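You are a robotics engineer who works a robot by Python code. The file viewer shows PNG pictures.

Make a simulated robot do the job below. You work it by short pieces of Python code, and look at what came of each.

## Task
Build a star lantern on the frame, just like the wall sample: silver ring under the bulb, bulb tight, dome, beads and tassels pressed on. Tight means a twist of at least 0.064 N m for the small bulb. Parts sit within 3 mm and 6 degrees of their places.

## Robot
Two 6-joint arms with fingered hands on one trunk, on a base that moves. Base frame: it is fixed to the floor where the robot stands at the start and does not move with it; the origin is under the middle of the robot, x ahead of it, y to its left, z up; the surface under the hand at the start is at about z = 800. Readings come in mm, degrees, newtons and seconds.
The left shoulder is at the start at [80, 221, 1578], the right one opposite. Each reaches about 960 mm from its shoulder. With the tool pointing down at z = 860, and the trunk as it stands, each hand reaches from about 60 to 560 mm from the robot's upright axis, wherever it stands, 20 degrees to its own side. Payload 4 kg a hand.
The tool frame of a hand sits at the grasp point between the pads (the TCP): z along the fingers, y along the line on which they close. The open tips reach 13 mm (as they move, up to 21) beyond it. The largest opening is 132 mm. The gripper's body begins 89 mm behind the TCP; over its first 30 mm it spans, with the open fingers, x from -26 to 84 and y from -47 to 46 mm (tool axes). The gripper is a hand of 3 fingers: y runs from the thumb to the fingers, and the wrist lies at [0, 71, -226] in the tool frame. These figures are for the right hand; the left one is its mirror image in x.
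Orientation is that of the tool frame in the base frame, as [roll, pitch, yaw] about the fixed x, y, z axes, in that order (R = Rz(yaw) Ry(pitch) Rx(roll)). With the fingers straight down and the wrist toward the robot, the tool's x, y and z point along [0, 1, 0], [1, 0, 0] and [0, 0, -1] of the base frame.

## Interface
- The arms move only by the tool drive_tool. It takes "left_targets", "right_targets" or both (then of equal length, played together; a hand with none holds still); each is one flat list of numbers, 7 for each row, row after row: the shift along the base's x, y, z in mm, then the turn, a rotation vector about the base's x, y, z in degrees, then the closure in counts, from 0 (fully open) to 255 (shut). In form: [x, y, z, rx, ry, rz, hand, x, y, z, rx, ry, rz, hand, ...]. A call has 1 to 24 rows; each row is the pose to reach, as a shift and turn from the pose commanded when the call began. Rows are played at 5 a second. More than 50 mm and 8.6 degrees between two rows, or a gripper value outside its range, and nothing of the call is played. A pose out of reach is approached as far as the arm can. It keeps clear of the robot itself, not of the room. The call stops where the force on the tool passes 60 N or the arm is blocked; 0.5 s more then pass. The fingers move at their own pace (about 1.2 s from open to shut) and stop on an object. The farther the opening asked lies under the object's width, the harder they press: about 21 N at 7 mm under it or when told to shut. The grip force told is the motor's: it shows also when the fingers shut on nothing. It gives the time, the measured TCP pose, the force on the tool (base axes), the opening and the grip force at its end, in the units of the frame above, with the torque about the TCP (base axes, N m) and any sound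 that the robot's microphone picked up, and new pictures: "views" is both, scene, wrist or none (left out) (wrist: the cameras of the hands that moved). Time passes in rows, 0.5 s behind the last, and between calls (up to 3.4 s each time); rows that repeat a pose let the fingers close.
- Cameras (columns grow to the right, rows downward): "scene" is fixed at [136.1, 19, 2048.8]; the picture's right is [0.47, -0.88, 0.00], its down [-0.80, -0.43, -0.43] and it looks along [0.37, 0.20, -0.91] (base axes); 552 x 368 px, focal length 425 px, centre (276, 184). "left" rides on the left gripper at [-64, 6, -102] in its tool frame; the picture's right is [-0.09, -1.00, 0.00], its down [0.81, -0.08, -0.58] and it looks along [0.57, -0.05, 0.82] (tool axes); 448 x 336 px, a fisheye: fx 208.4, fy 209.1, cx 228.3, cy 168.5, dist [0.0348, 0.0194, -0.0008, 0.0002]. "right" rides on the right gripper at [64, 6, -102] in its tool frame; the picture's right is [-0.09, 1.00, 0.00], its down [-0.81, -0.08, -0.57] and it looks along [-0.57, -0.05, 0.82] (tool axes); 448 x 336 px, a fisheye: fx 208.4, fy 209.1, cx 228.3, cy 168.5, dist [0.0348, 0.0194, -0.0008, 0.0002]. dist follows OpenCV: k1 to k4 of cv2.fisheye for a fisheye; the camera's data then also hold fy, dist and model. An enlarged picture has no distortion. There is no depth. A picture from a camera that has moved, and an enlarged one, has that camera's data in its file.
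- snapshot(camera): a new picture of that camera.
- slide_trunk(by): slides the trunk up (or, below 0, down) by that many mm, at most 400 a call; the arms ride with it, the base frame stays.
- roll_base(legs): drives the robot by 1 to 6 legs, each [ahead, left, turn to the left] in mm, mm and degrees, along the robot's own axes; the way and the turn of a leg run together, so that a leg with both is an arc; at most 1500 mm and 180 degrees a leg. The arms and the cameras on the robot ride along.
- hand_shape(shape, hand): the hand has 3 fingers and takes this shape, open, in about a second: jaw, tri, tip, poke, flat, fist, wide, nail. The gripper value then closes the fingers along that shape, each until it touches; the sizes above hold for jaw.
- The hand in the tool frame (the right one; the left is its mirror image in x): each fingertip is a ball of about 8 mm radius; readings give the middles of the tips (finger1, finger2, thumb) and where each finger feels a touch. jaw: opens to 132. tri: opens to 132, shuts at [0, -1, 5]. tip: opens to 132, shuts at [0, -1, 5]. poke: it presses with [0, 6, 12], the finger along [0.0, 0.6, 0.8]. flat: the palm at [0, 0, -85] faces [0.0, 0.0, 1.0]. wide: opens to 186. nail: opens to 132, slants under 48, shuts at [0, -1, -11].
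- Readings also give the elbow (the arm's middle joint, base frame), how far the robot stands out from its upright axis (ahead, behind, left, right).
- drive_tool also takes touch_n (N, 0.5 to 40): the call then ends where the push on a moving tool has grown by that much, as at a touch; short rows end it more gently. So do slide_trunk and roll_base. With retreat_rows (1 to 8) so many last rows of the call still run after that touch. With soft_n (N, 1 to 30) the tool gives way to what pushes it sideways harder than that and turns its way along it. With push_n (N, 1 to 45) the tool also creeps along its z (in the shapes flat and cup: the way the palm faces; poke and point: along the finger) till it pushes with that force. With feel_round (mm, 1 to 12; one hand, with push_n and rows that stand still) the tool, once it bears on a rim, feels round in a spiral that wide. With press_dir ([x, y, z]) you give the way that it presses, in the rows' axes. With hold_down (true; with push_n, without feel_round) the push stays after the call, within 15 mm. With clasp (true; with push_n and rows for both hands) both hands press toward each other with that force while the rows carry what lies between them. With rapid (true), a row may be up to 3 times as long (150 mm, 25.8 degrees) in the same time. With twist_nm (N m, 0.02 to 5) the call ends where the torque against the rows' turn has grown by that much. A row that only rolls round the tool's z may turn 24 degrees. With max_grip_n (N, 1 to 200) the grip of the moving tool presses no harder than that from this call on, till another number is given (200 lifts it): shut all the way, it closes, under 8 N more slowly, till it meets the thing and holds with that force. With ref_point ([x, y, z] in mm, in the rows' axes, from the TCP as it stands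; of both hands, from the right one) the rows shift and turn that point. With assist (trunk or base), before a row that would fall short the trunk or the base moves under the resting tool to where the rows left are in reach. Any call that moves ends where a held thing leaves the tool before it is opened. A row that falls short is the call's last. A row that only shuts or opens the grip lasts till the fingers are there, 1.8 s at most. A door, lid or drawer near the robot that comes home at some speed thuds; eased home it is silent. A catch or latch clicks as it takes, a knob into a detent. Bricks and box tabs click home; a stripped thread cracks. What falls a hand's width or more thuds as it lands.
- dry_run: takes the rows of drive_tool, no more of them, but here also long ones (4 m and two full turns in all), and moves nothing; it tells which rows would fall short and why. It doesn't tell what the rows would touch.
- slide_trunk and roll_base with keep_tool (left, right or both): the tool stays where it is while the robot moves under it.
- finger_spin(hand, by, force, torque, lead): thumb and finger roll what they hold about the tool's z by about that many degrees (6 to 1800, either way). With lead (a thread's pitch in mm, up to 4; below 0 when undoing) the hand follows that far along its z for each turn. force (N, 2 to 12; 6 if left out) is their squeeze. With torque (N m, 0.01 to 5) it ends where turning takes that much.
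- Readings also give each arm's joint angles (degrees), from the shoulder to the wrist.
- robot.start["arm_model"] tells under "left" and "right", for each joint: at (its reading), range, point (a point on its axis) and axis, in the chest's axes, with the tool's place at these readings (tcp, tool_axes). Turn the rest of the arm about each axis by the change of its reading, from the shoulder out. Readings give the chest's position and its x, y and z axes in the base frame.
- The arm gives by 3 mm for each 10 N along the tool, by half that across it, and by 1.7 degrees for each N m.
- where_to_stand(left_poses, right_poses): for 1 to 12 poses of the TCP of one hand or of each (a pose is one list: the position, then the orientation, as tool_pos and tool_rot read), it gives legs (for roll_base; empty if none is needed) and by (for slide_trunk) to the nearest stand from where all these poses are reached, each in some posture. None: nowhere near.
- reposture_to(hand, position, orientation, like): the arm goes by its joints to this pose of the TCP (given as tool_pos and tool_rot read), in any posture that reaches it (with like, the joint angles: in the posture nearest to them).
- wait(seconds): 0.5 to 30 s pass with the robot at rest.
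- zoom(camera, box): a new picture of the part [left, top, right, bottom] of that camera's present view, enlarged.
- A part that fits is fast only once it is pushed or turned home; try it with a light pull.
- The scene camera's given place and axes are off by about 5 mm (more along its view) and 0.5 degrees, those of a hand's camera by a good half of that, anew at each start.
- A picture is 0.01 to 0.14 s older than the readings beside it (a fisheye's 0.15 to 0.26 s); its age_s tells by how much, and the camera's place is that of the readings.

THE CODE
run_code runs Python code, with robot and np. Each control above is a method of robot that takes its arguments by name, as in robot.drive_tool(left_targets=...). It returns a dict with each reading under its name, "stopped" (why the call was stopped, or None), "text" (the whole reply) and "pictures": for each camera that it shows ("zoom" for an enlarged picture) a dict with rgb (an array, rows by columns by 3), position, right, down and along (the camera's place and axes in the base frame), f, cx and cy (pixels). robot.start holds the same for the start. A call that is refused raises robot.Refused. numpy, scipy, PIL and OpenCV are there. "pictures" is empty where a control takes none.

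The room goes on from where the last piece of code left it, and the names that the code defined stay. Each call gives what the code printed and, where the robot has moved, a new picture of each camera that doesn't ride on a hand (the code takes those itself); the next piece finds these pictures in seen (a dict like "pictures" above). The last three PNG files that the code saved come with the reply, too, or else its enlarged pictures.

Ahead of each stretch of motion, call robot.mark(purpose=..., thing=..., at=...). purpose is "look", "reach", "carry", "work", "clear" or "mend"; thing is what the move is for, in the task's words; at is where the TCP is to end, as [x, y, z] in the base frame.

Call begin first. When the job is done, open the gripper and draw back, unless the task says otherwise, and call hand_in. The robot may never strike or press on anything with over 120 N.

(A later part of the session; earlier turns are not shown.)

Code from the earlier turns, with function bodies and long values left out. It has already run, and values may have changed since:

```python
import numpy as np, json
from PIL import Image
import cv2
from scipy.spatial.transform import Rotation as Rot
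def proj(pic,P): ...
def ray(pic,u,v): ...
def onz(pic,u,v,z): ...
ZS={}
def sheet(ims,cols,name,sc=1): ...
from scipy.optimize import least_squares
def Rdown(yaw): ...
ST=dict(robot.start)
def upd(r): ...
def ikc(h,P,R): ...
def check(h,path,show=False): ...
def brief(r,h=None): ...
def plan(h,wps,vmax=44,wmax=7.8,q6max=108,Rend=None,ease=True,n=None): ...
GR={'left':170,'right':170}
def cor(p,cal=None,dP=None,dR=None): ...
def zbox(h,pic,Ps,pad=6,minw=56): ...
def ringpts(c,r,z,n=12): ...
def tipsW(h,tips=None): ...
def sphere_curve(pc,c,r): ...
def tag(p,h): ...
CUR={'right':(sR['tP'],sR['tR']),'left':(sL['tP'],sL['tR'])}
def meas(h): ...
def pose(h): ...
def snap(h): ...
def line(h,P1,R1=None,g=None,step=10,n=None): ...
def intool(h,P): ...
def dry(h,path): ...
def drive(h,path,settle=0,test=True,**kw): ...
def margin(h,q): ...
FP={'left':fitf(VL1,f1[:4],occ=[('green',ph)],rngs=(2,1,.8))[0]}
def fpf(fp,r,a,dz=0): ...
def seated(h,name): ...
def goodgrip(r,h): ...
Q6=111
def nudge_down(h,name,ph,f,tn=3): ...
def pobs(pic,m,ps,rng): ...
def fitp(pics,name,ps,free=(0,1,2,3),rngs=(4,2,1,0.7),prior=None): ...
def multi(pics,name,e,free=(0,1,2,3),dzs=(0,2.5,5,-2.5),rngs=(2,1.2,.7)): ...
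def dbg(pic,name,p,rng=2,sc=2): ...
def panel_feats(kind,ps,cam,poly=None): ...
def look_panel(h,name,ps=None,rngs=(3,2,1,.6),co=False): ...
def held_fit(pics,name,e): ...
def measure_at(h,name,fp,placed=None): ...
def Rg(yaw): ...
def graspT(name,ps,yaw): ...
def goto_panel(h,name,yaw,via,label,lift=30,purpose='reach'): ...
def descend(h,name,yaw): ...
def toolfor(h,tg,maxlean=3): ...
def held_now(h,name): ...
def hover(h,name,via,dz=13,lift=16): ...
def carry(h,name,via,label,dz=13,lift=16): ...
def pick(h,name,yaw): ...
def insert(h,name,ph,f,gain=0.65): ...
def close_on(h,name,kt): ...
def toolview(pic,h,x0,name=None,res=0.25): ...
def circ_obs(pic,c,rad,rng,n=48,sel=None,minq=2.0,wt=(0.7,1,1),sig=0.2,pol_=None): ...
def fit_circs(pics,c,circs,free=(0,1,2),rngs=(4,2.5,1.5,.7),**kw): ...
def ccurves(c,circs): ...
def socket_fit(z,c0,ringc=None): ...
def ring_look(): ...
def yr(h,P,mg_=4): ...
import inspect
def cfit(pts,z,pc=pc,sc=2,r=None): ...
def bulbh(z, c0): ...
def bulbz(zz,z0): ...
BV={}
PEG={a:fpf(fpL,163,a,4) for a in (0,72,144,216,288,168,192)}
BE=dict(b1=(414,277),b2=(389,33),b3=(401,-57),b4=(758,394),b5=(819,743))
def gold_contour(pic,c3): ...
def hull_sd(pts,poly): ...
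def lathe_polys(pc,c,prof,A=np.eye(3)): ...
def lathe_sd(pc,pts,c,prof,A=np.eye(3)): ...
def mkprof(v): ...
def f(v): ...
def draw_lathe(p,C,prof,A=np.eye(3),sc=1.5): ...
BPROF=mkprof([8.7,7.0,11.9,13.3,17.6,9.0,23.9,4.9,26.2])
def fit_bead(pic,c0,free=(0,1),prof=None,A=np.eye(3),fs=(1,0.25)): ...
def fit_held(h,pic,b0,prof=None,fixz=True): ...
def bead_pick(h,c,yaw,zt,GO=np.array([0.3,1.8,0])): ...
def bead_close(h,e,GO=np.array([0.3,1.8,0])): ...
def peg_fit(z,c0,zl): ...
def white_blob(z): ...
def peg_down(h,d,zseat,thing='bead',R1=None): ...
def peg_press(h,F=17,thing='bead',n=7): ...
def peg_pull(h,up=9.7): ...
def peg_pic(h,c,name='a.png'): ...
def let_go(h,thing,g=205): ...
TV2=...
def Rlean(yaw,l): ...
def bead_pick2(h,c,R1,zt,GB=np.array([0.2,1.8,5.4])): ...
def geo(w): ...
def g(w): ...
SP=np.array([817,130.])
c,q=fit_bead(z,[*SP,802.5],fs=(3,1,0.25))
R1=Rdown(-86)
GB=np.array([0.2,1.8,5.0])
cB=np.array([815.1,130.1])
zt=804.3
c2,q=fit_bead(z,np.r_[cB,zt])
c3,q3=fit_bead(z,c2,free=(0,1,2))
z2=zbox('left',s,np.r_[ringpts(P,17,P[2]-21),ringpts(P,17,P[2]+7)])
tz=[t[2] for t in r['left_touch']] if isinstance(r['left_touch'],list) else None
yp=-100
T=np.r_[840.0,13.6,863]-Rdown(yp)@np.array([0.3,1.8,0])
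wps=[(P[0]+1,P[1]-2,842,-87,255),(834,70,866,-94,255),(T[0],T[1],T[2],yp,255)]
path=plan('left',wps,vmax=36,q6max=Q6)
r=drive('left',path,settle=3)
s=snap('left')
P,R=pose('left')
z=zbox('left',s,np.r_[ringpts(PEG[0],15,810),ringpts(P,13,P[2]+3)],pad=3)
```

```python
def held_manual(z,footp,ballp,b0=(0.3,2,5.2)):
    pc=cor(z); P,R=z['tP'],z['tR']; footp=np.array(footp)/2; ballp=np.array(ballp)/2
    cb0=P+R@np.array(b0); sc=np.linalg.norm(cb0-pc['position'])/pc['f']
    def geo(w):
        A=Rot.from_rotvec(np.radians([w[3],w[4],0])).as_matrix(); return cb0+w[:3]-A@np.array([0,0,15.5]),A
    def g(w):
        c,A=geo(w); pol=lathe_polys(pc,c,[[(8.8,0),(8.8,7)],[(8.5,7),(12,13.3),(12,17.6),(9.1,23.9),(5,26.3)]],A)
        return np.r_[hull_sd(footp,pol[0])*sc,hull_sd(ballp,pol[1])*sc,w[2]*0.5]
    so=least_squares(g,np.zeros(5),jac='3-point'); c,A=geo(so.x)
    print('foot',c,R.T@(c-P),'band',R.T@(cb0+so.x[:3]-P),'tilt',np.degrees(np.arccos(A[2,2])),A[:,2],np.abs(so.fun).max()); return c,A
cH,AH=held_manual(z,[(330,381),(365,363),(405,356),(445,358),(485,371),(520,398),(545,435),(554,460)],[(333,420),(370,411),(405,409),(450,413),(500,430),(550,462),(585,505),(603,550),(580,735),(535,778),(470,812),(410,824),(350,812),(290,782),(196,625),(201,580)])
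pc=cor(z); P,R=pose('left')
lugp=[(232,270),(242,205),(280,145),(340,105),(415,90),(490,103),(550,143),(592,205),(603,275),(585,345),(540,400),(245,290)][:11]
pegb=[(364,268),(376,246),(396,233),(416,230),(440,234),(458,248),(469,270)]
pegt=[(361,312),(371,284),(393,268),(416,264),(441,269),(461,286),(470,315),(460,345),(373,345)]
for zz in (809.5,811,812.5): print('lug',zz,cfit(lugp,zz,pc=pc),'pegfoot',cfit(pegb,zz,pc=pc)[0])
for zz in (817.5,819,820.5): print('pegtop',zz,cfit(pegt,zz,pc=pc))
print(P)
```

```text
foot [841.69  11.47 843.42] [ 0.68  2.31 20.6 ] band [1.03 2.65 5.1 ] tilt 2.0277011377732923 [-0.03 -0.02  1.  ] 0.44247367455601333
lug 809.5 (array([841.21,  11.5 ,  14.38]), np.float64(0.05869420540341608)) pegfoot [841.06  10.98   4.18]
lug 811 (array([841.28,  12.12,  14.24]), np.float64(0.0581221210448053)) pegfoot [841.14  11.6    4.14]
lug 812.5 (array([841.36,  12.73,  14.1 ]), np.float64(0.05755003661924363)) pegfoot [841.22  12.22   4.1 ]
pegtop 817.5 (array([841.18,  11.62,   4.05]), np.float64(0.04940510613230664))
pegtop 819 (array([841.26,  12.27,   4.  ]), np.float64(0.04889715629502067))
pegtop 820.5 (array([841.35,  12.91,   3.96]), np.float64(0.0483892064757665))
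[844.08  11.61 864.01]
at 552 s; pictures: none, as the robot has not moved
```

```python
def peg_press(h,F=17,thing='bead',n=7,grip_n=17):
    P,R=meas(h); robot.mark(purpose='work',thing=thing,at=(P-[0,0,2]).tolist())
    r=upd(robot.drive_tool(**{h+'_targets':[0,0,0,0,0,0,255]*n},push_n=F,max_grip_n=grip_n)); brief(r,h); CUR[h]=meas(h); return r
r,gap=peg_down('left',np.array([-0.35,1.0]),813.2+20.6)
if gap<4.0:
    r=peg_press('left')
    if 'snap' in r['text']: r=peg_pull('left')
z2=peg_pic('left',PEG[0])
```

```text
left pos [842.9, 14.6, 833.8] rot [-179.9, 0.4, -99.7] F [2.1, 2.4, 3.2] T [0.03, -0.03, 0.0] w 15.6 gf 10.0
STOPPED: stopped in row 9 (left hand): the force on the tool changed by as much as was asked; the commanded pose now lies on the row's line, as far along as the tool got
  | left_touch: [[-6.7, 9.6, 4.9], [7.7, 11.6, 4.6], [-0.1, -9.9, 4.4]]
  | left joints allow a turn about the tool's z of: [20.0, -30.0]
  | stopped in row 9 (left hand): the force on the tool changed by as much as was asked; the commanded pose now lies on the row's line, as far along as the tool got
above seat -1.1368683772161603e-13
left pos [844.9, 12.5, 831.7] rot [-179.9, 0.3, -99.8] F [0.2, 5.7, 15.8] T [0.02, 0.07, -0.02] w 17.7 gf 16.7
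  | left_mean force: [-0.03, 3.93, 12.45]
  | left_touch: [[-7.4, 10.6, 4.1], [8.0, 11.1, 5.1], [-1.1, -9.1, 2.7]]
  | right_mean force: [0.15, -0.06, 0.06]
  | left joints allow a turn about the tool's z of: [20.0, -20.0]
  | heard: snap
left pos [842.4, 13.6, 833.1] rot [179.9, 0.4, -99.7] F [3.0, 0.4, 0.2] T [-0.01, 0.01, 0.0] w 17.7 gf 17.1
  | left_mean force: [3.14, 1.36, 1.45]
  | left_touch: [[-7.1, 10.7, 3.9], [8.2, 11.0, 5.4], [0.6, -9.9, 3.5]]
  | right_mean force: [0.28, -0.4, -0.28]
  | left joints allow a turn about the tool's z of: [20.0, -30.0]
at 557 s; pictures: scene, a.png
```

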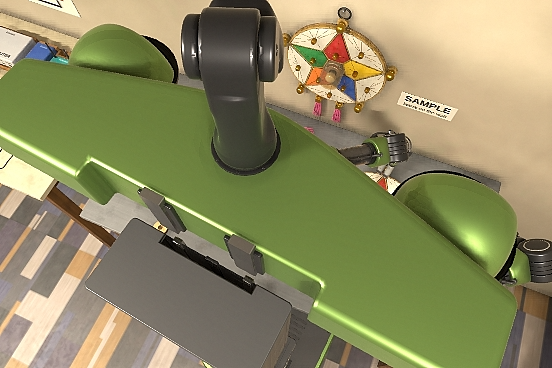

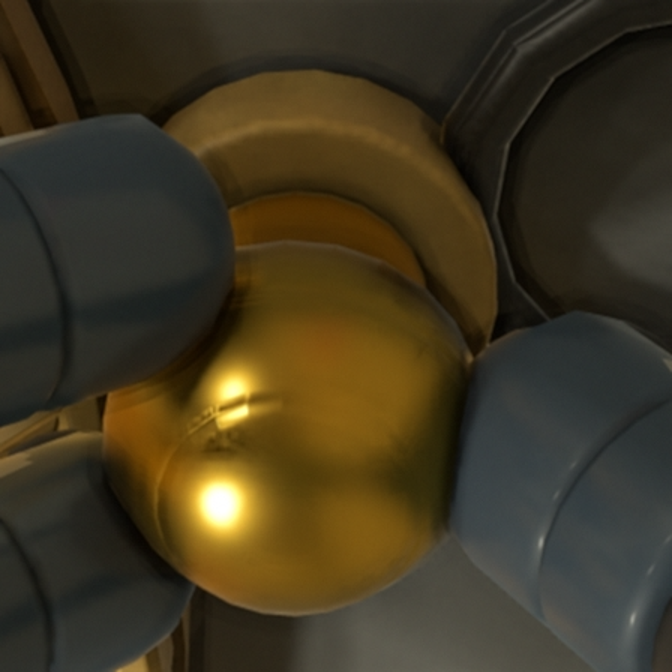

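```python
r=upd(robot.drive_tool(left_targets=[0.3,0,1.9,0,0,0,255]*3)); brief(r,'left'); CUR['left']=meas('left')
ims=[cv2.resize(q_['rgb'].astype(np.uint8),(672,672),interpolation=cv2.INTER_CUBIC) for q_ in (TV2[1],TV2[0],BV['tas1'][0],ZS['tas1'],ZS['tas2'])]
sheet(ims[:4],2,'a.png')
```

```text
left pos [841.0, 13.3, 835.4] rot [179.9, 0.4, -99.8] F [1.6, 0.4, -3.5] T [-0.03, -0.03, 0.03] w 17.0 gf 16.7
  | left_mean force: [1.55, 0.84, -2.42]
  | left_touch: [[-7.2, 11.1, 4.4], [8.1, 11.0, 4.5], [-0.4, -9.9, 3.1]]
  | right_mean force: [0.32, 0.13, 0.04]
  | left joints allow a turn about the tool's z of: [20.0, -30.0]
at 557 s; pictures: scene, a.png
```

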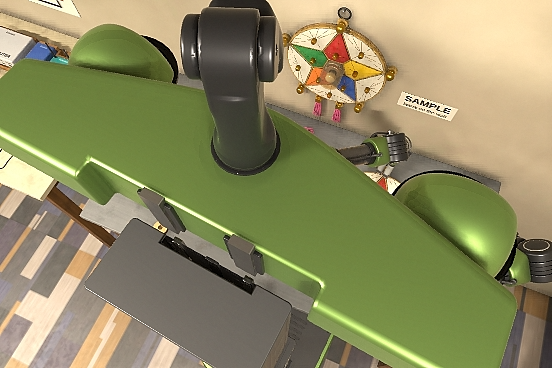

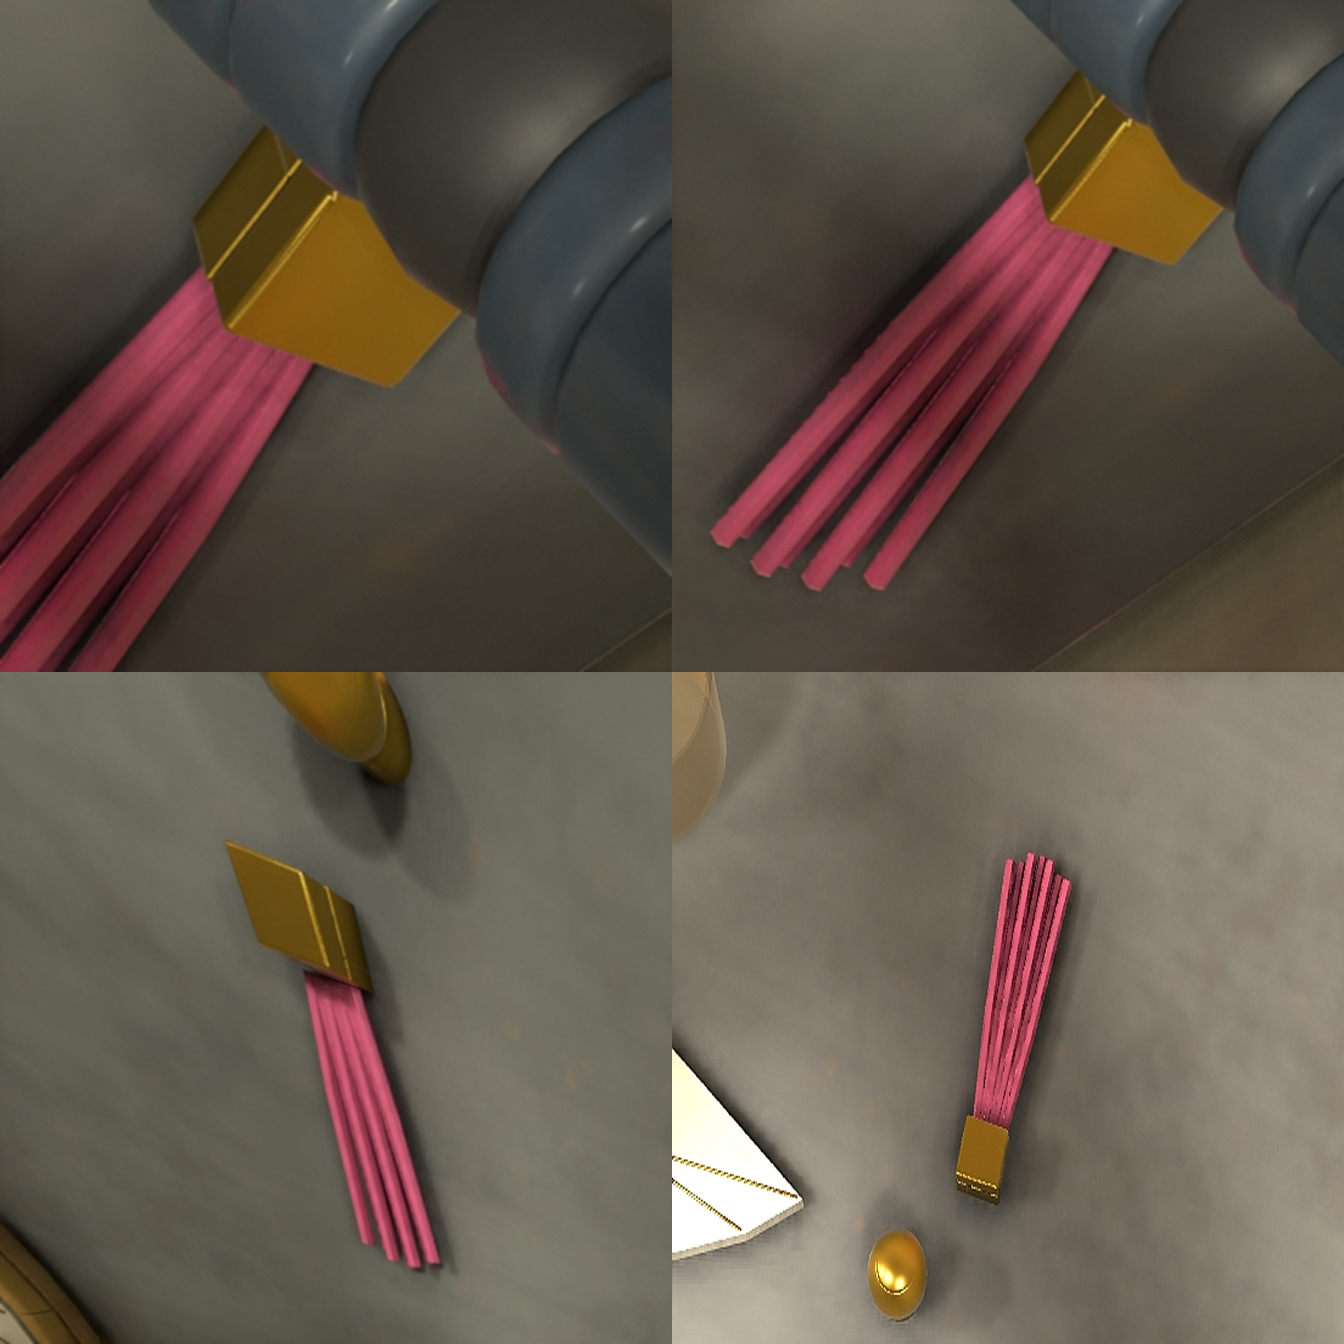

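```python
def tcorner(c,ang,sx,sy,zz,L,W):
    a=np.radians(ang); u=np.array([np.cos(a),np.sin(a),0]); v=np.array([-np.sin(a),np.cos(a),0]); return np.array([c[0],c[1],zz])+u*sx*L/2+v*sy*W/2
o2=[((1,-1,0),(193,217)),((1,-1,1),(228,330)),((1,1,1),(392,388)),((-1,-1,1),(335,197))]
o1=[((-1,-1,1),(227,170)),((-1,1,1),(303,201)),((1,1,1),(330,295)),((1,-1,1),(260,270)),((-1,1,0),(355,235)),((1,1,0),(373,320))]
for pic,ob,c0 in ((TV2[1],o2,(843,373,-76)),(BV['tas1'][0],o1,(452,265,12))):
    pc=cor(pic)
    f=lambda w:np.concatenate([proj(pc,tcorner(w[:2],w[2],k[0],k[1],803+k[2]*w[5],w[3],w[4]))-np.array(uv)/1.5 for k,uv in ob])
    so=least_squares(f,np.r_[c0,22,20,16]); print(so.x,np.abs(so.fun).max())
pc=cor(TV2[0]); 
for uv in [(50,540),(92,570),(142,583),(203,582),(360,180),(440,247)]: print([onz(pc,uv[0]/1.5,uv[1]/1.5,zz)[:2].round(1).tolist() for zz in (806,810)])
pc=cor(TV2[0]); print([onz(pc,u/1.5,v/1.5,803) for u,v in [(360,668),(670,455)]])
```

```text
[839.73 379.1  -74.28  16.67  16.88  14.72] 2.9633851910171245
[454.62 258.13  14.04  16.93  17.24  14.48] 0.9144728724549793
[[855.1, 287.7], [851.4, 291.9]]
[[864.6, 286.3], [860.7, 290.5]]
[[872.4, 288.8], [868.3, 293.0]]
[[879.2, 295.0], [874.8, 298.9]]
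[[837.0, 365.9], [833.7, 368.0]]
[[853.0, 364.7], [849.3, 366.8]]
[array([917.45, 291.91, 803.  ]), array([911.74, 356.78, 803.  ])]
at 557 s; pictures: none, as the robot has not moved
```

```python
tas1=[454.6,258,819,180,0,-166]; p192=[*PEG[192][:2],829,180,0,6.8]; p192h=[*PEG[192][:2],865,180,0,6.8]
tas2=[840,379,819,180,0,-75]; p168=[*PEG[168][:2],829,180,0,-173.2]
b1=[411,274,822,180,0,60]; p288=[*PEG[288][:2],830,180,0,-45.7]
for kw in (dict(right_poses=[p192]),dict(right_poses=[p192,p192h]),dict(right_poses=[tas1]),dict(right_poses=[tas1,p192,p192h]),dict(right_poses=[tas1,p192,p192h,b1,p288]),dict(left_poses=[tas2,p168]),dict(left_poses=[p192]),dict(left_poses=[tas2,p168],right_poses=[tas1,p192,p192h,b1,p288])):
    r_=robot.where_to_stand(**kw); print({k:len(v) for k,v in kw.items()},r_['text'][:300].replace('\n',' | '))
ch0=list(ST['chest position'])
for cz in (1502,1585):
    ST['chest position']=[ch0[0],ch0[1],cz]
    for h,p in (('right',tas1),('right',p192),('right',p192h),('left',tas2),('left',p168),('left',p192),('right',p168)): print(cz,h,np.round(p[:3]),ikc(h,p[:3],Rdown(p[5])))
ST['chest position']=ch0; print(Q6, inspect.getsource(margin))
print(robot.start['arm_model']['right'])
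```

```text
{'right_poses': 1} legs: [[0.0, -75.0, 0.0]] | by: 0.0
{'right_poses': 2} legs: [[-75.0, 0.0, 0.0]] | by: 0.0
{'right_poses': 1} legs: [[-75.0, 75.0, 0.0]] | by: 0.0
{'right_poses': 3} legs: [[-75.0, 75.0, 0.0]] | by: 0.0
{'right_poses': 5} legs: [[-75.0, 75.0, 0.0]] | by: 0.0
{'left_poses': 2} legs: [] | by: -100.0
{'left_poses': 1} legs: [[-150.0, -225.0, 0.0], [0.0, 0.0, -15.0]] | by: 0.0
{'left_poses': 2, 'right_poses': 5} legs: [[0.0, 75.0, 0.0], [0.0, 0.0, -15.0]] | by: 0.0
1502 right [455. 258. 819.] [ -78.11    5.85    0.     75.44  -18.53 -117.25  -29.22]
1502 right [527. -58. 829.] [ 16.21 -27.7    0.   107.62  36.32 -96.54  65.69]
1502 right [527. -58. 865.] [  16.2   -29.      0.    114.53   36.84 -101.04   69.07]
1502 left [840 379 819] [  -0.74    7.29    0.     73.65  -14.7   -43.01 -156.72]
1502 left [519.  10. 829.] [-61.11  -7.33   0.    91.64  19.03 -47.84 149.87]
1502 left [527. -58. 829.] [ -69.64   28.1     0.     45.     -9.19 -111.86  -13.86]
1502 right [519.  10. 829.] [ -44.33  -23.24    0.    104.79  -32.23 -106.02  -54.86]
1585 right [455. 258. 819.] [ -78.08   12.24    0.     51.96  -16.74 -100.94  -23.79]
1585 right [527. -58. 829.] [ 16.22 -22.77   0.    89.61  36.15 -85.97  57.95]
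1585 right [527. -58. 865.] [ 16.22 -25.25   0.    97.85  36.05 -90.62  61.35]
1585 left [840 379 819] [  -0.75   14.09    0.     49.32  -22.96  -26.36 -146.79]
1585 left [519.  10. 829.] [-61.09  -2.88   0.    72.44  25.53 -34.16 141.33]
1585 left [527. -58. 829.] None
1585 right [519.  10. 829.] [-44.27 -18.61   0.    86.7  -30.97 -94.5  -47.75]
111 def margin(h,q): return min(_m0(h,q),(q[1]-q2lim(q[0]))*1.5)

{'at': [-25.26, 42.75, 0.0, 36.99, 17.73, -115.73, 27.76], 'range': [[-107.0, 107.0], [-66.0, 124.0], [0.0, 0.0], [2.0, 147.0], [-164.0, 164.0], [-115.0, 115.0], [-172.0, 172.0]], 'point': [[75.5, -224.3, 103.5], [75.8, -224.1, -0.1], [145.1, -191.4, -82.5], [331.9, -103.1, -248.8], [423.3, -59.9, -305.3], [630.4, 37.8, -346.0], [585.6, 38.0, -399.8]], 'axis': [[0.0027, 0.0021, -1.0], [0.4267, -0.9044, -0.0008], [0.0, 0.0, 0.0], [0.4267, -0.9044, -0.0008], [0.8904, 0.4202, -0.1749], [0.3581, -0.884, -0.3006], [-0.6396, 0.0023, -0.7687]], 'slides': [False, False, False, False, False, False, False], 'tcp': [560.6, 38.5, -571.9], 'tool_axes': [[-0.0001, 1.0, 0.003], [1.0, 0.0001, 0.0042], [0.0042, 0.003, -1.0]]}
at 557 s; pictures: scene
```

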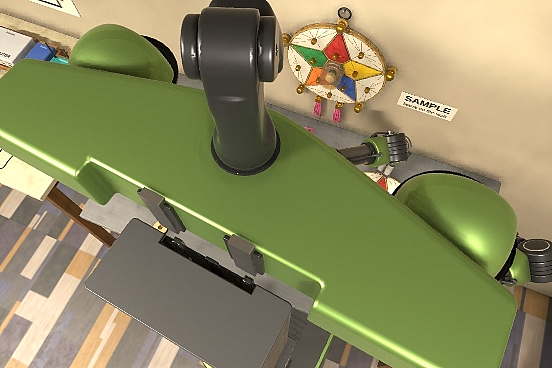

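```python
ch0=list(ST['chest position'])
for cz in (1502,1525,1545,1560):
    ST['chest position']=[ch0[0],ch0[1],cz]; print('chest',cz)
    for h,p in (('left',tas1),('left',[454.6,258,855,180,0,-166]),('left',p192),('left',[*PEG[192][:2],858,180,0,6.8]),('left',p168),('left',tas2),('right',b1),('right',[411,274,822,180,0,0]),('right',p288)): print('  ',h,np.round(p[:3]),p[5],ikc(h,p[:3],Rdown(p[5])))
ST['chest position']=ch0
print(ST['right_joint angles'])
```

```text
chest 1502
   left [455. 258. 819.] -166 [-25.64 -41.     0.   111.43  40.48 -49.88 108.67]
   left [455. 258. 855.] -166 [-25.64 -43.23   0.   118.62  38.01 -53.72 112.66]
   left [527. -58. 829.] 6.8 [ -69.64   28.1     0.     45.     -9.19 -111.86  -13.86]
   left [527. -58. 858.] 6.8 [ -69.64   25.63    0.     54.14   -9.7  -118.45  -15.07]
   left [519.  10. 829.] -173.2 [-61.11  -7.33   0.    91.64  19.03 -47.84 149.87]
   left [840 379 819] -75 [  -0.74    7.29    0.     73.65  -14.7   -43.01 -156.72]
   right [411 274 822] 60 [-69.13  -6.02   0.    89.24  40.21 -79.17  92.63]
   right [411 274 822] 0 [-78.16 -13.73   0.    96.34  11.04 -43.95 162.75]
   right [ 750. -153.  830.] -45.7 [ 20.2   -0.99   0.    85.53  38.09 -69.64 106.41]
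chest 1525
   left [455. 258. 819.] -166 [-25.64 -39.37   0.   106.62  42.33 -47.49 105.87]
   left [455. 258. 855.] -166 [-25.64 -41.85   0.   114.07  39.54 -51.25 110.16]
   left [527. -58. 829.] 6.8 [ -69.63   31.43    0.     35.     -8.84 -105.28  -12.77]
   left [527. -58. 858.] 6.8 [ -69.64   27.47    0.     47.11   -9.29 -113.33  -14.12]
   left [519.  10. 829.] -173.2 [-61.1   -6.47   0.    86.85  20.32 -44.14 148.02]
   left [840 379 819] -75 [  -0.74    8.52    0.     68.06  -16.04  -38.81 -154.96]
   right [411 274 822] 60 [-69.11  -5.09   0.    84.33  40.77 -76.16  89.98]
   right [411 274 822] 0 [-78.15 -12.79   0.    91.56  11.9  -40.19 161.59]
   right [ 750. -153.  830.] -45.7 [ 20.2   -0.11   0.    80.61  39.1  -66.49 103.7 ]
chest 1545
   left [455. 258. 819.] -166 [-25.65 -37.83   0.   102.27  44.16 -45.45 103.22]
   left [455. 258. 855.] -166 [-25.64 -40.52   0.   109.98  41.02 -49.14 107.84]
   left [527. -58. 829.] 6.8 None
   left [527. -58. 858.] 6.8 [ -69.63   29.9     0.     39.38   -8.97 -108.08  -13.23]
   left [519.  10. 829.] -173.2 [-61.1   -5.5    0.    82.39  21.69 -40.88 146.16]
   left [840 379 819] -75 [  -0.74    9.93    0.     62.65  -17.59  -34.97 -153.02]
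   right [411 274 822] 60 [-69.11  -4.05   0.    79.75  41.41 -73.49  87.56]
   right [411 274 822] 0 [-78.14 -11.78   0.    87.15  12.82 -36.88 160.41]
   right [ 750. -153.  830.] -45.7 [ 20.21   0.9    0.    75.99  40.17 -63.7  101.15]
chest 1560
   left [455. 258. 819.] -166 [-25.65 -36.59   0.    98.9   45.68 -43.94 101.08]
   left [455. 258. 855.] -166 [-25.64 -39.45   0.   106.83  42.25 -47.59 105.99]
   left [527. -58. 829.] 6.8 None
   left [527. -58. 858.] 6.8 [ -69.63   32.74    0.     31.51   -8.76 -103.12  -12.42]
   left [519.  10. 829.] -173.2 [-61.09  -4.63   0.    78.84  22.92 -38.4  144.56]
   left [840 379 819] -75 [  -0.75   11.24    0.     58.13  -19.12  -31.92 -151.18]
   right [411 274 822] 60 [-69.1   -3.12   0.    76.09  41.98 -71.45  85.65]
   right [411 274 822] 0 [-78.13 -10.89   0.    83.66  13.66 -34.35 159.38]
   right [ 750. -153.  830.] -45.7 [ 20.21   1.82   0.    72.26  41.12 -61.57  99.09]
[48.2, 0.1, 0.0, 98.3, 39.5, -111.5, 77.3]
at 557 s; pictures: none, as the robot has not moved
```

```python
za=robot.zoom(camera='scene',box=[350,110,430,190])['pictures']['zoom']; zb=robot.zoom(camera='scene',box=[280,70,360,150])['pictures']['zoom']
sr=snap('right'); sl=snap('left')
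sheet([cv2.resize(q_['rgb'].astype(np.uint8),(600,600),interpolation=cv2.INTER_CUBIC) for q_ in (za,zb)]+[cv2.resize(q_['rgb'].astype(np.uint8),(600,450),interpolation=cv2.INTER_CUBIC) for q_ in (sr,sl)],2,'a.png')
print(za['rgb'].shape)
```

```text
(368, 552, 3)
at 557 s; pictures: a.png
```

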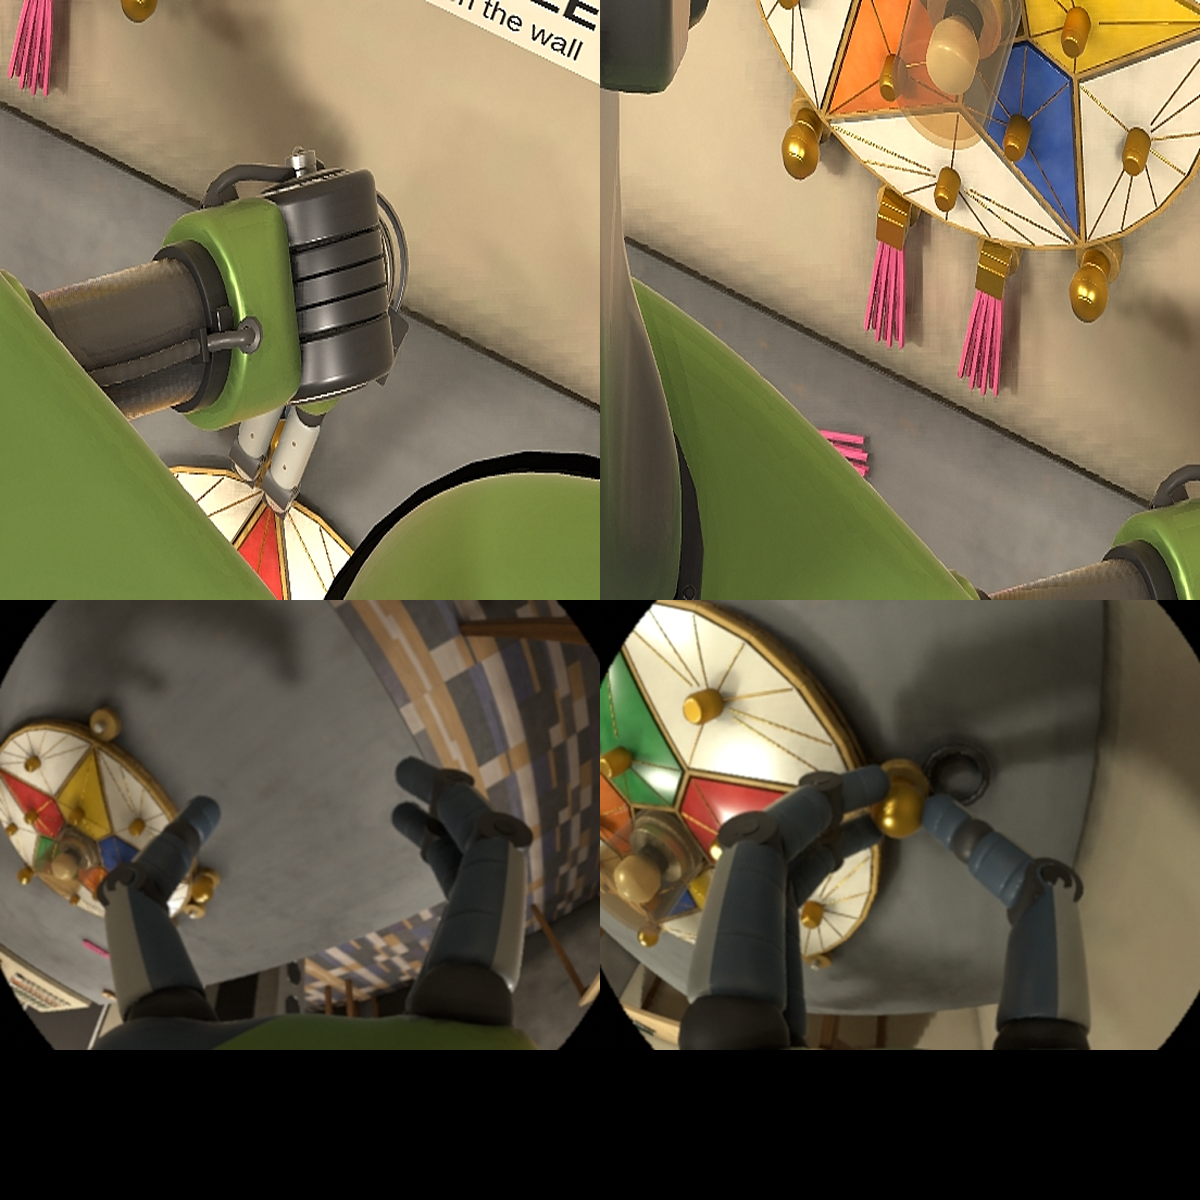

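```python
let_go('left','bead',g=200)
P,R=pose('left'); robot.mark(purpose='clear',thing='bead',at=[P[0],P[1],P[2]+82])
r=upd(robot.slide_trunk(by=82)); brief(r); print(r['chest position'],r['trunk travel left (down, up)']); CUR['left']=meas('left'); CUR['right']=meas('right')
P,R=pose('left'); yt=-75
wps=[(800,70,912,-95,190),(770,240,895,-84,180),(778,385,872,yt,175)]
path=plan('left',wps,vmax=44,q6max=Q6); print(check('left',path))
robot.mark(purpose='reach',thing='tassel',at=[778,385,872])
r=drive('left',path,settle=2,max_grip_n=10); brief(r,'left')
s=snap('left'); Image.fromarray(s['rgb'].astype(np.uint8)).resize((896,672)).save('a.png')
print(proj(cor(s),[897,363,939]))
```

```text
left pos [841.2, 13.0, 835.9] rot [180.0, 0.4, -99.8] F [0.6, -1.4, 0.3] T [-0.01, -0.03, 0.01] w 28.1 gf 0.1
  | left joints allow a turn about the tool's z of: [20.0, -30.0]
left pos [841.6, 14.4, 915.5] rot [180.0, 0.3, -99.8] F [0.3, -0.7, -1.7] T [-0.01, -0.02, 0.02] w 28.6 gf 0.0
right pos [638.2, -290.1, 992.9] rot [-179.7, 0.2, -25.0] F [-0.2, 0.9, 0.3] T [-0.02, 0.01, 0.0] w 83.1 gf 0.0
[276.2, 150.9, 1584.2] [-837.0, 3.0]
n=10 margin=15.9 maxdq=11.7 maxtilt=0
left pos [779.5, 385.9, 873.9] rot [180.0, -0.2, -75.1] F [-1.1, -0.6, 0.4] T [0.0, 0.02, -0.01] w 40.5 gf 0.1
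  | left_mean force: [0.51, 0.92, -0.47]
  | right_mean force: [-0.23, 0.34, 0.28]
  | left joints allow a turn about the tool's z of: [0.0, -340.0]
[382.75 292.89]
at 563 s; pictures: scene, a.png
```

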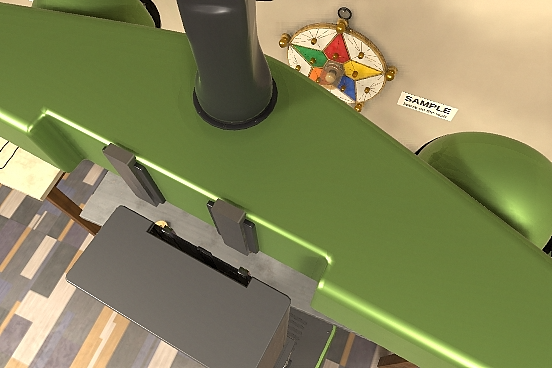

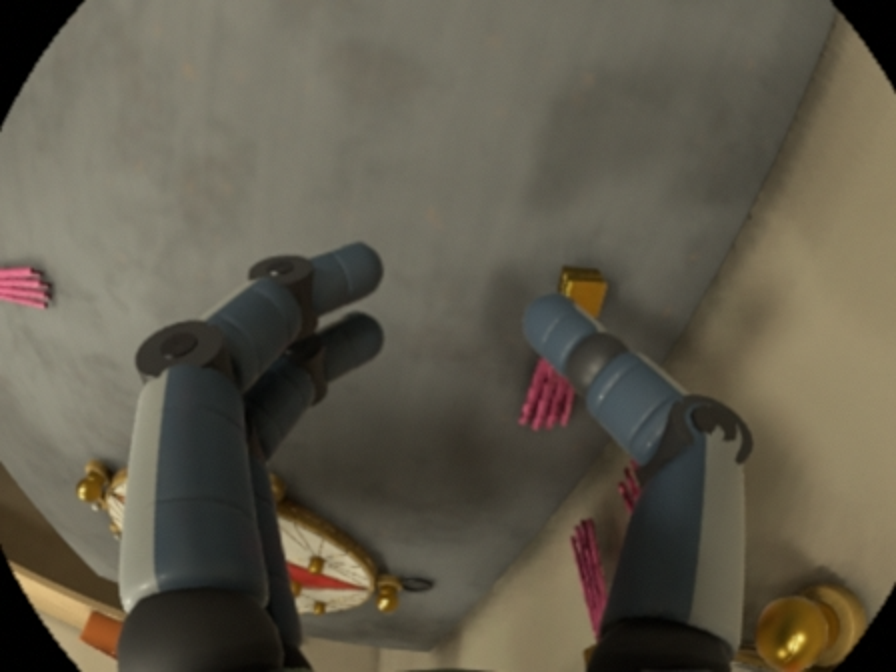

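```python
zS=tag(robot.zoom(camera='left',box=[366,272,430,336])['pictures']['zoom'],'left')
zT=zbox('left',s,[[840,379,810]],minw=56)
sheet([cv2.resize(q_['rgb'].astype(np.uint8),(672,672),interpolation=cv2.INTER_CUBIC) for q_ in (zS,zT)],2,'a.png')
pc=cor(s); o,d=ray(pc,396,316); print(o,d/np.linalg.norm(d))
o2_,d2_=ray(zb,(800-600)/600*552,158/600*368); print(o2_,d2_/np.linalg.norm(d2_))
```

```text
[756.98 446.15 974.01] [ 0.86 -0.5  -0.1 ]
[ 136.1   19.  2048.8] [ 0.56  0.24 -0.79]
at 563 s; pictures: a.png
```

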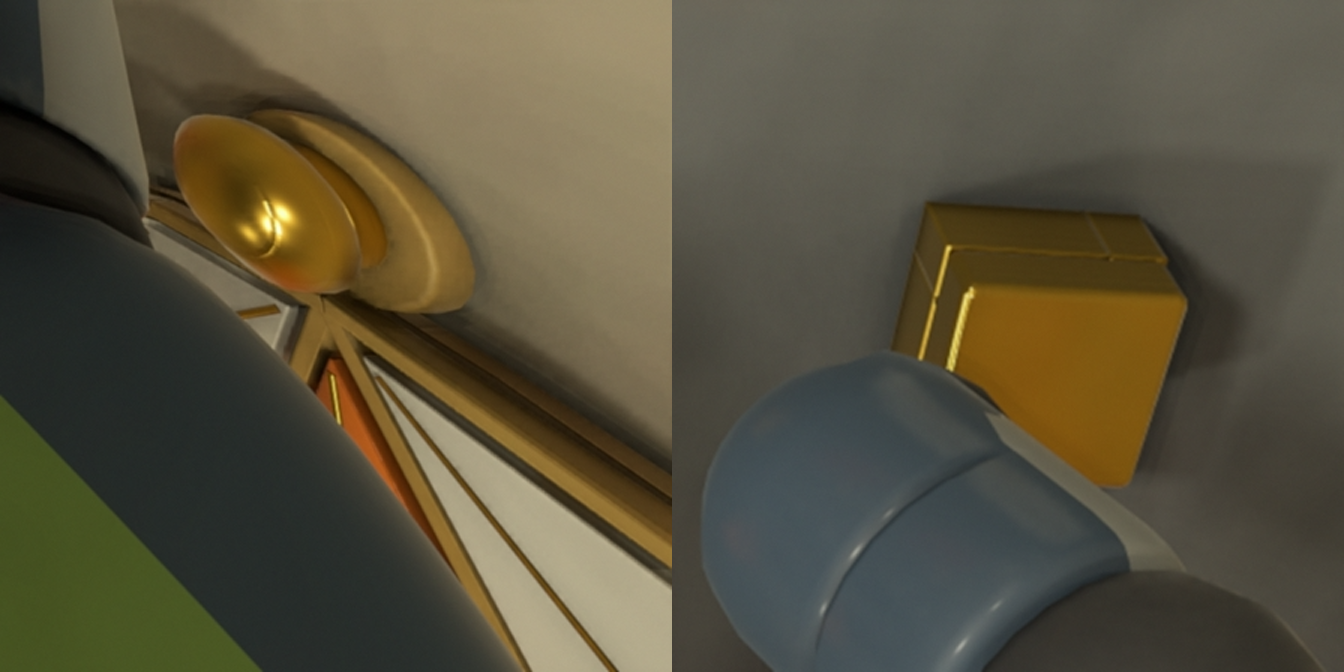

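```python
pc=cor(zS); pts=np.array([(174,165),(185,122),(215,114),(270,132),(320,175),(350,225),(360,265),(350,287),(320,293),(270,280),(215,240),(185,200)])*zS['rgb'].shape[1]/672
D=np.array([ray(pc,u,v)[1] for u,v in pts]); D/=np.linalg.norm(D,axis=1)[:,None]; o=np.asarray(pc['position'])
f=lambda c:np.linalg.norm(np.cross(c-o,D),axis=1)-11.8
so=least_squares(f,[890,365,955]); print('sample bead',so.x,np.abs(so.fun).max()); SB=so.x
# scene ray
dd=d2_/np.linalg.norm(d2_); t=(SB-o2_)@dd; print('nearest on scene ray',o2_+t*dd)
pc=cor(zT); k=zT['rgb'].shape[1]/672
ob=[((-1,-1,0),(928-672,201)),((-1,1,0),(1142-672,214)),((-1,-1,1),(969-672,286)),((-1,1,1),(1188-672,296)),((1,1,1),(1131-672,488))]
obs=[(pc,[(a,np.array(uv)*k) for a,uv in ob])]
f=lambda w:np.concatenate([proj(pc,tcorner(w[:2],w[2],a[0],a[1],803.5+a[2]*w[5],w[3],w[4]))-uv for pc,oo in obs for a,uv in oo])
so=least_squares(f,np.r_[840,379,-75,17,17,15]); print(so.x,np.abs(so.fun).max()); TAS2=so.x
for yy in (-75,):
    R=Rdown(yy); P=np.array([TAS2[0],TAS2[1],820])-R@np.array([0,0.5,0]); print('bead in tool at grasp',R.T@(SB-P))
print([onz(cor(s),u/2,v/2,803.5) for u,v in [(830,25),(750,215),(600,455),(470,610)]])
```

```text
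sample bead [898.11 364.2  957.03] 0.5092209471532012
nearest on scene ray [907.9  349.08 959.39]
[842.22 380.45 -73.25  17.78  17.56  14.31] 2.6585215638129966
bead in tool at grasp [  30.16  -49.28 -137.03]
[array([895.94, 547.4 , 803.5 ]), array([907.81, 449.07, 803.5 ]), array([924.49, 273.51, 803.5 ]), array([956.5 , -48.35, 803.5 ])]
at 563 s; pictures: none, as the robot has not moved
```

```python
BE['b1']=(411,273); yb=16
robot.mark(purpose='reach',thing='bead',at=[*BE['b1'],821])
r=upd(robot.hand_shape(shape='tip',hand='right')); GR['right']=0; CUR['right']=meas('right'); brief(r,'right')
P,R=pose('right')
wps=[(615,-120,955,-18,80),(550,90,905,0,150),(450,235,872,12,172),(411,273,853,yb,172)]
path=plan('right',wps,vmax=44,q6max=Q6); print(check('right',path)); ok,t=dry('right',path+[(np.array([411,273,819.]),Rdown(yb),190)]); print(t)
if ok:
    r=drive('right',path,settle=2,max_grip_n=10); brief(r,'right')
    s=snap('right'); z=zbox('right',s,np.r_[ringpts(BE['b1'],20,800),ringpts(BE['b1'],20,830)])
    c,q=fit_bead(z,[*BE['b1'],801],fs=(4,1,0.25)); print(c,q, fit_bead(z,c,free=(0,1,2)))
    Image.fromarray(s['rgb'].astype(np.uint8)).resize((896,672)).save('a.png'); Image.fromarray(draw_lathe(z,c,BPROF,sc=1.5)).save('b.png')
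```

```text
right pos [640.4, -290.0, 995.5] rot [-179.7, 0.2, -25.0] F [0.2, -0.1, -0.2] T [0.0, 0.02, 0.01] w 131.8 gf 0.1
n=16 margin=4.8 maxdq=10.5 maxtilt=0
every row is in reach
right pos [410.7, 273.7, 854.9] rot [179.7, -0.1, 16.0] F [0.0, 0.5, -0.3] T [0.0, 0.03, 0.01] w 42.0 gf 0.0
  | left_mean force: [0.11, -0.22, -0.54]
  | right_mean force: [-0.57, 0.37, -0.49]
  | right joints allow a turn about the tool's z of: [20.0, -330.0]
[408.2  273.84 801.  ] 122/167 (array([407.17, 273.61, 798.99]), '135/167')
at 567 s; pictures: scene, a.png, b.png
```

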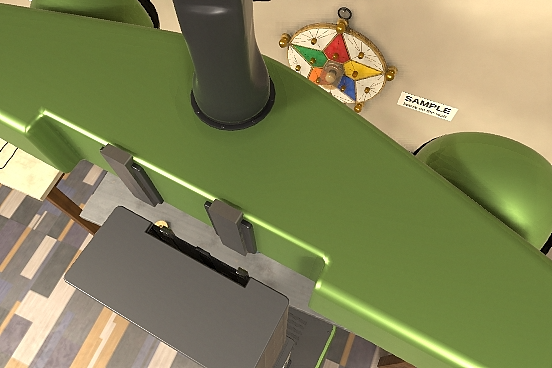

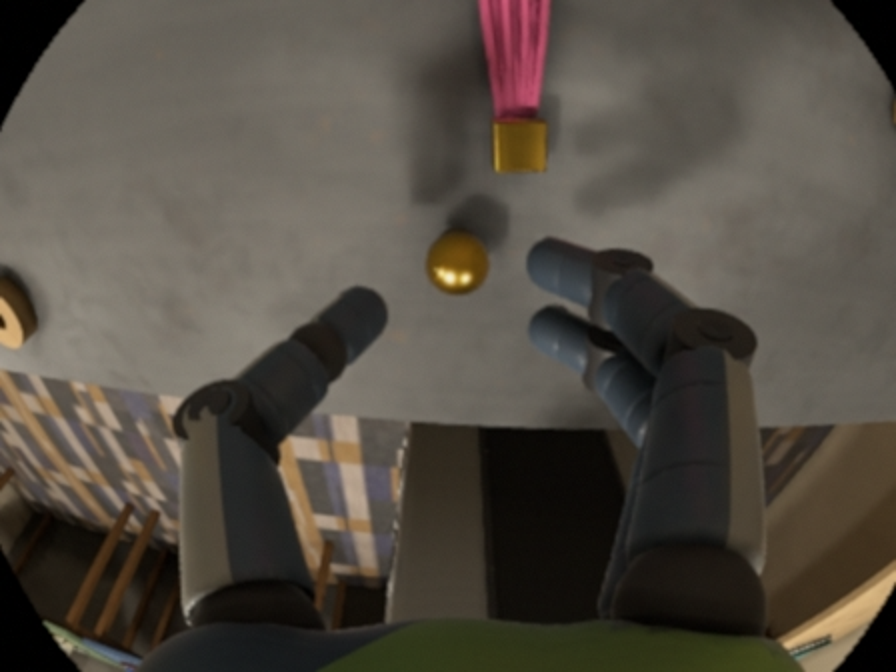

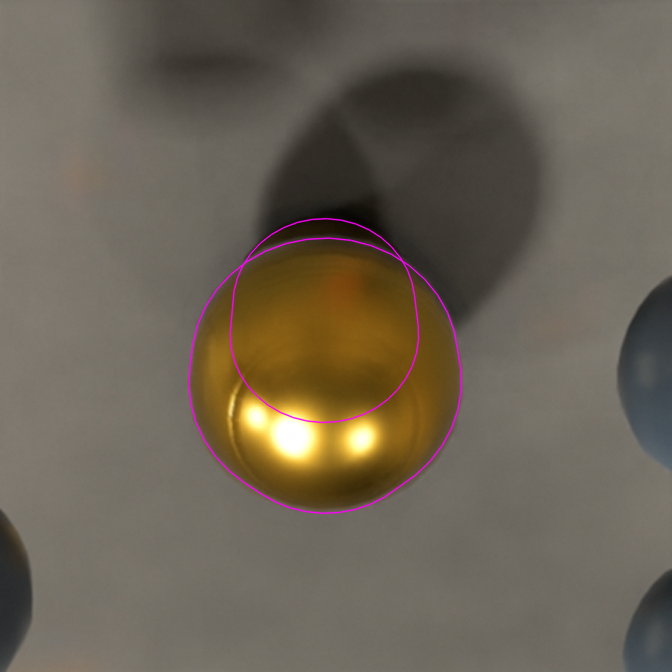

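```python
TV1=[zbox('right',s,[[454,258,808]],minw=56), zbox('right',s,[[454,258,808],[530,275,805]],pad=10)]
R1=Rdown(yb); GB=np.array([-0.2,1.8,5.0]); cB=np.array([407.7,273.7]); zt=800.0
T=np.r_[cB,zt+15.5]-R1@GB
robot.mark(purpose='reach',thing='bead',at=T.tolist())
r=drive('right',line('right',T,R1,g=192,n=3),settle=2); brief(r,'right'); print(ST['right_fingertips'])
s=snap('right'); z=zbox('right',s,np.r_[ringpts(cB,18,zt),ringpts(cB,18,zt+28)])
c2,q=fit_bead(z,np.r_[cB,zt]); c3,q3=fit_bead(z,c2,free=(0,1,2)); print(c2,q,intool('right',c2),c3,q3,intool('right',c3))
P,R=pose('right'); im=draw_lathe(z,c3,BPROF,sc=2)
for tp in tipsW('right'):
    uv=proj(cor(z),sphere_curve(cor(z),tp,7.0))*2-0.5; cv2.polylines(im,[np.round(uv*16).astype(np.int32)],False,(0,255,255),1,cv2.LINE_AA,4)
Image.fromarray(im).save('a.png')
```

```text
right pos [406.7, 275.3, 818.7] rot [-179.7, -0.3, 15.9] F [0.6, 0.5, 0.3] T [0.01, 0.01, 0.0] w 33.3 gf 0.0
  | left_mean force: [0.08, -0.01, -0.08]
  | right_mean force: [-0.04, 0.07, -0.28]
  | right joints allow a turn about the tool's z of: [20.0, -330.0]
[[11.4, 24.2, 4.8], [-11.5, 25.5, 4.8], [0.4, -24.6, 3.9]]
[409.63 274.04 800.  ] 159/270 [ 1.16  2.26 18.18] [408.93 273.91 798.96] 146/270 [ 0.45  2.19 19.21]
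at 569 s; pictures: scene, a.png
```

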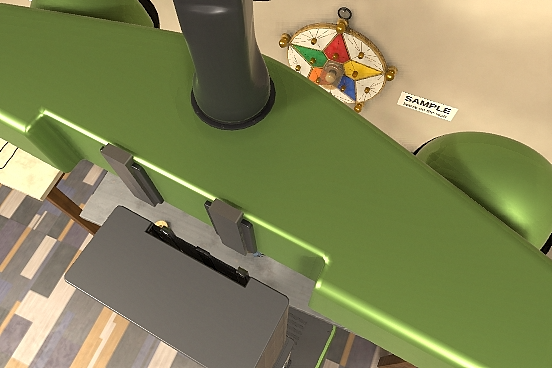

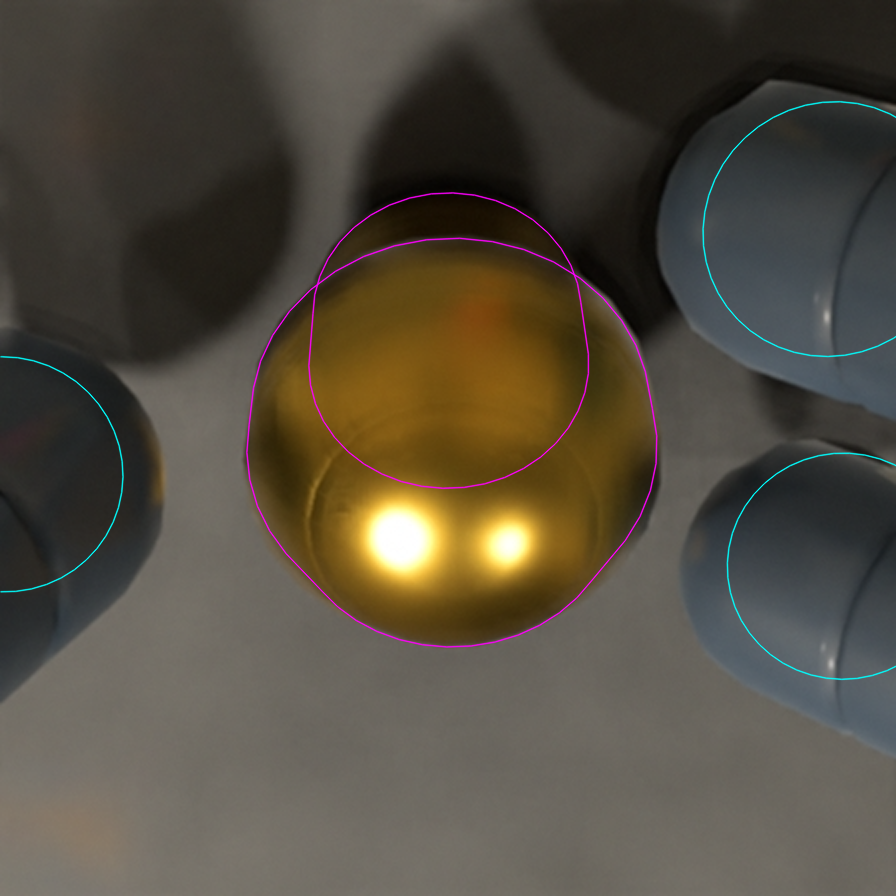

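```python
P,R=pose('right'); T=P+R@np.array([0.8,0.35,-0.8])
r=drive('right',[(T,R,198),(T,R,205),(T,R,255),(T,R,255)]); brief(r,'right'); print(ST['right_fingertips'])
s=snap('right'); P,R=pose('right'); z2=zbox('right',s,np.r_[ringpts(P,17,P[2]-21),ringpts(P,17,P[2]+7)])
Image.fromarray(z2['rgb'].astype(np.uint8)).resize((672,672),Image.BICUBIC).save('a.png')
tz=r['right_touch']; good=all(isinstance(t,list) for t in tz) and max(t[2] for t in tz)<6.3 and 13<r['right_grip_width']<19; print(good)
if good:
    yp=-45.7; fpR=np.array(FP['right']); PR=fpf(fpR,163,288); print(PR)
    T=np.r_[PR[:2],860]-Rdown(yp)@np.array([-0.2,1.8,0])
    wps=[(P[0]+1,P[1]-1,842,15,255),(480,205,880,4,255),(590,60,905,-15,255),(700,-90,895,-36,255),(T[0]-5,T[1]+8,872,yp+1,255),(T[0],T[1],T[2],yp,255)]
    path=plan('right',wps,vmax=42,q6max=Q6); print(check('right',path)); 
    print('min clearance over dome',min([P_[2]-21-870 for P_,R_,g_ in path if np.linalg.norm(P_[:2]-[682,-2])<80]+[99]))
    robot.mark(purpose='carry',thing='bead',at=[T[0],T[1],831])
    r=drive('right',path,settle=3); brief(r,'right')
    s=snap('right'); P,R=pose('right'); z=zbox('right',s,np.r_[ringpts(PR,15,808),ringpts(P,13,P[2]+3)],pad=3)
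    Image.fromarray(z['rgb'].astype(np.uint8)).resize((896,896),Image.BICUBIC).save('b.png'); Image.fromarray(s['rgb'].astype(np.uint8)).resize((896,672)).save('c.png')
```

```text
right pos [409.0, 275.8, 820.9] rot [-179.7, -0.3, 15.8] F [0.8, 1.2, -0.8] T [-0.04, 0.01, -0.02] w 18.1 gf 7.8
  | left_mean force: [0.2, -0.07, 0.1]
  | right_mean force: [0.08, -0.44, 0.22]
  | right_touch: [[6.8, 11.7, 4.7], [-8.1, 12.7, 5.4], [-0.3, -8.8, 2.6]]
  | right joints allow a turn about the tool's z of: [20.0, -330.0]
[[12.1, 16.1, 5.0], [-11.7, 17.5, 4.6], [0.4, -16.2, 3.2]]
True
[ 750.37 -149.97  816.8 ]
n=16 margin=24.6 maxdq=9.2 maxtilt=0
min clearance over dome 8.30452366773136
right pos [750.4, -148.6, 859.7] rot [179.9, 0.0, -45.7] F [0.0, 0.2, -0.5] T [0.01, 0.01, -0.03] w 17.8 gf 9.7
  | left_mean force: [-0.12, -0.01, -0.18]
  | right_mean force: [0.39, -0.43, -0.75]
  | right_touch: [[7.3, 11.6, 4.8], [-8.3, 12.1, 4.4], [-0.8, -9.1, 2.8]]
  | right joints allow a turn about the tool's z of: [50.0, -300.0]
at 575 s; pictures: scene, a.png, b.png, c.png
```

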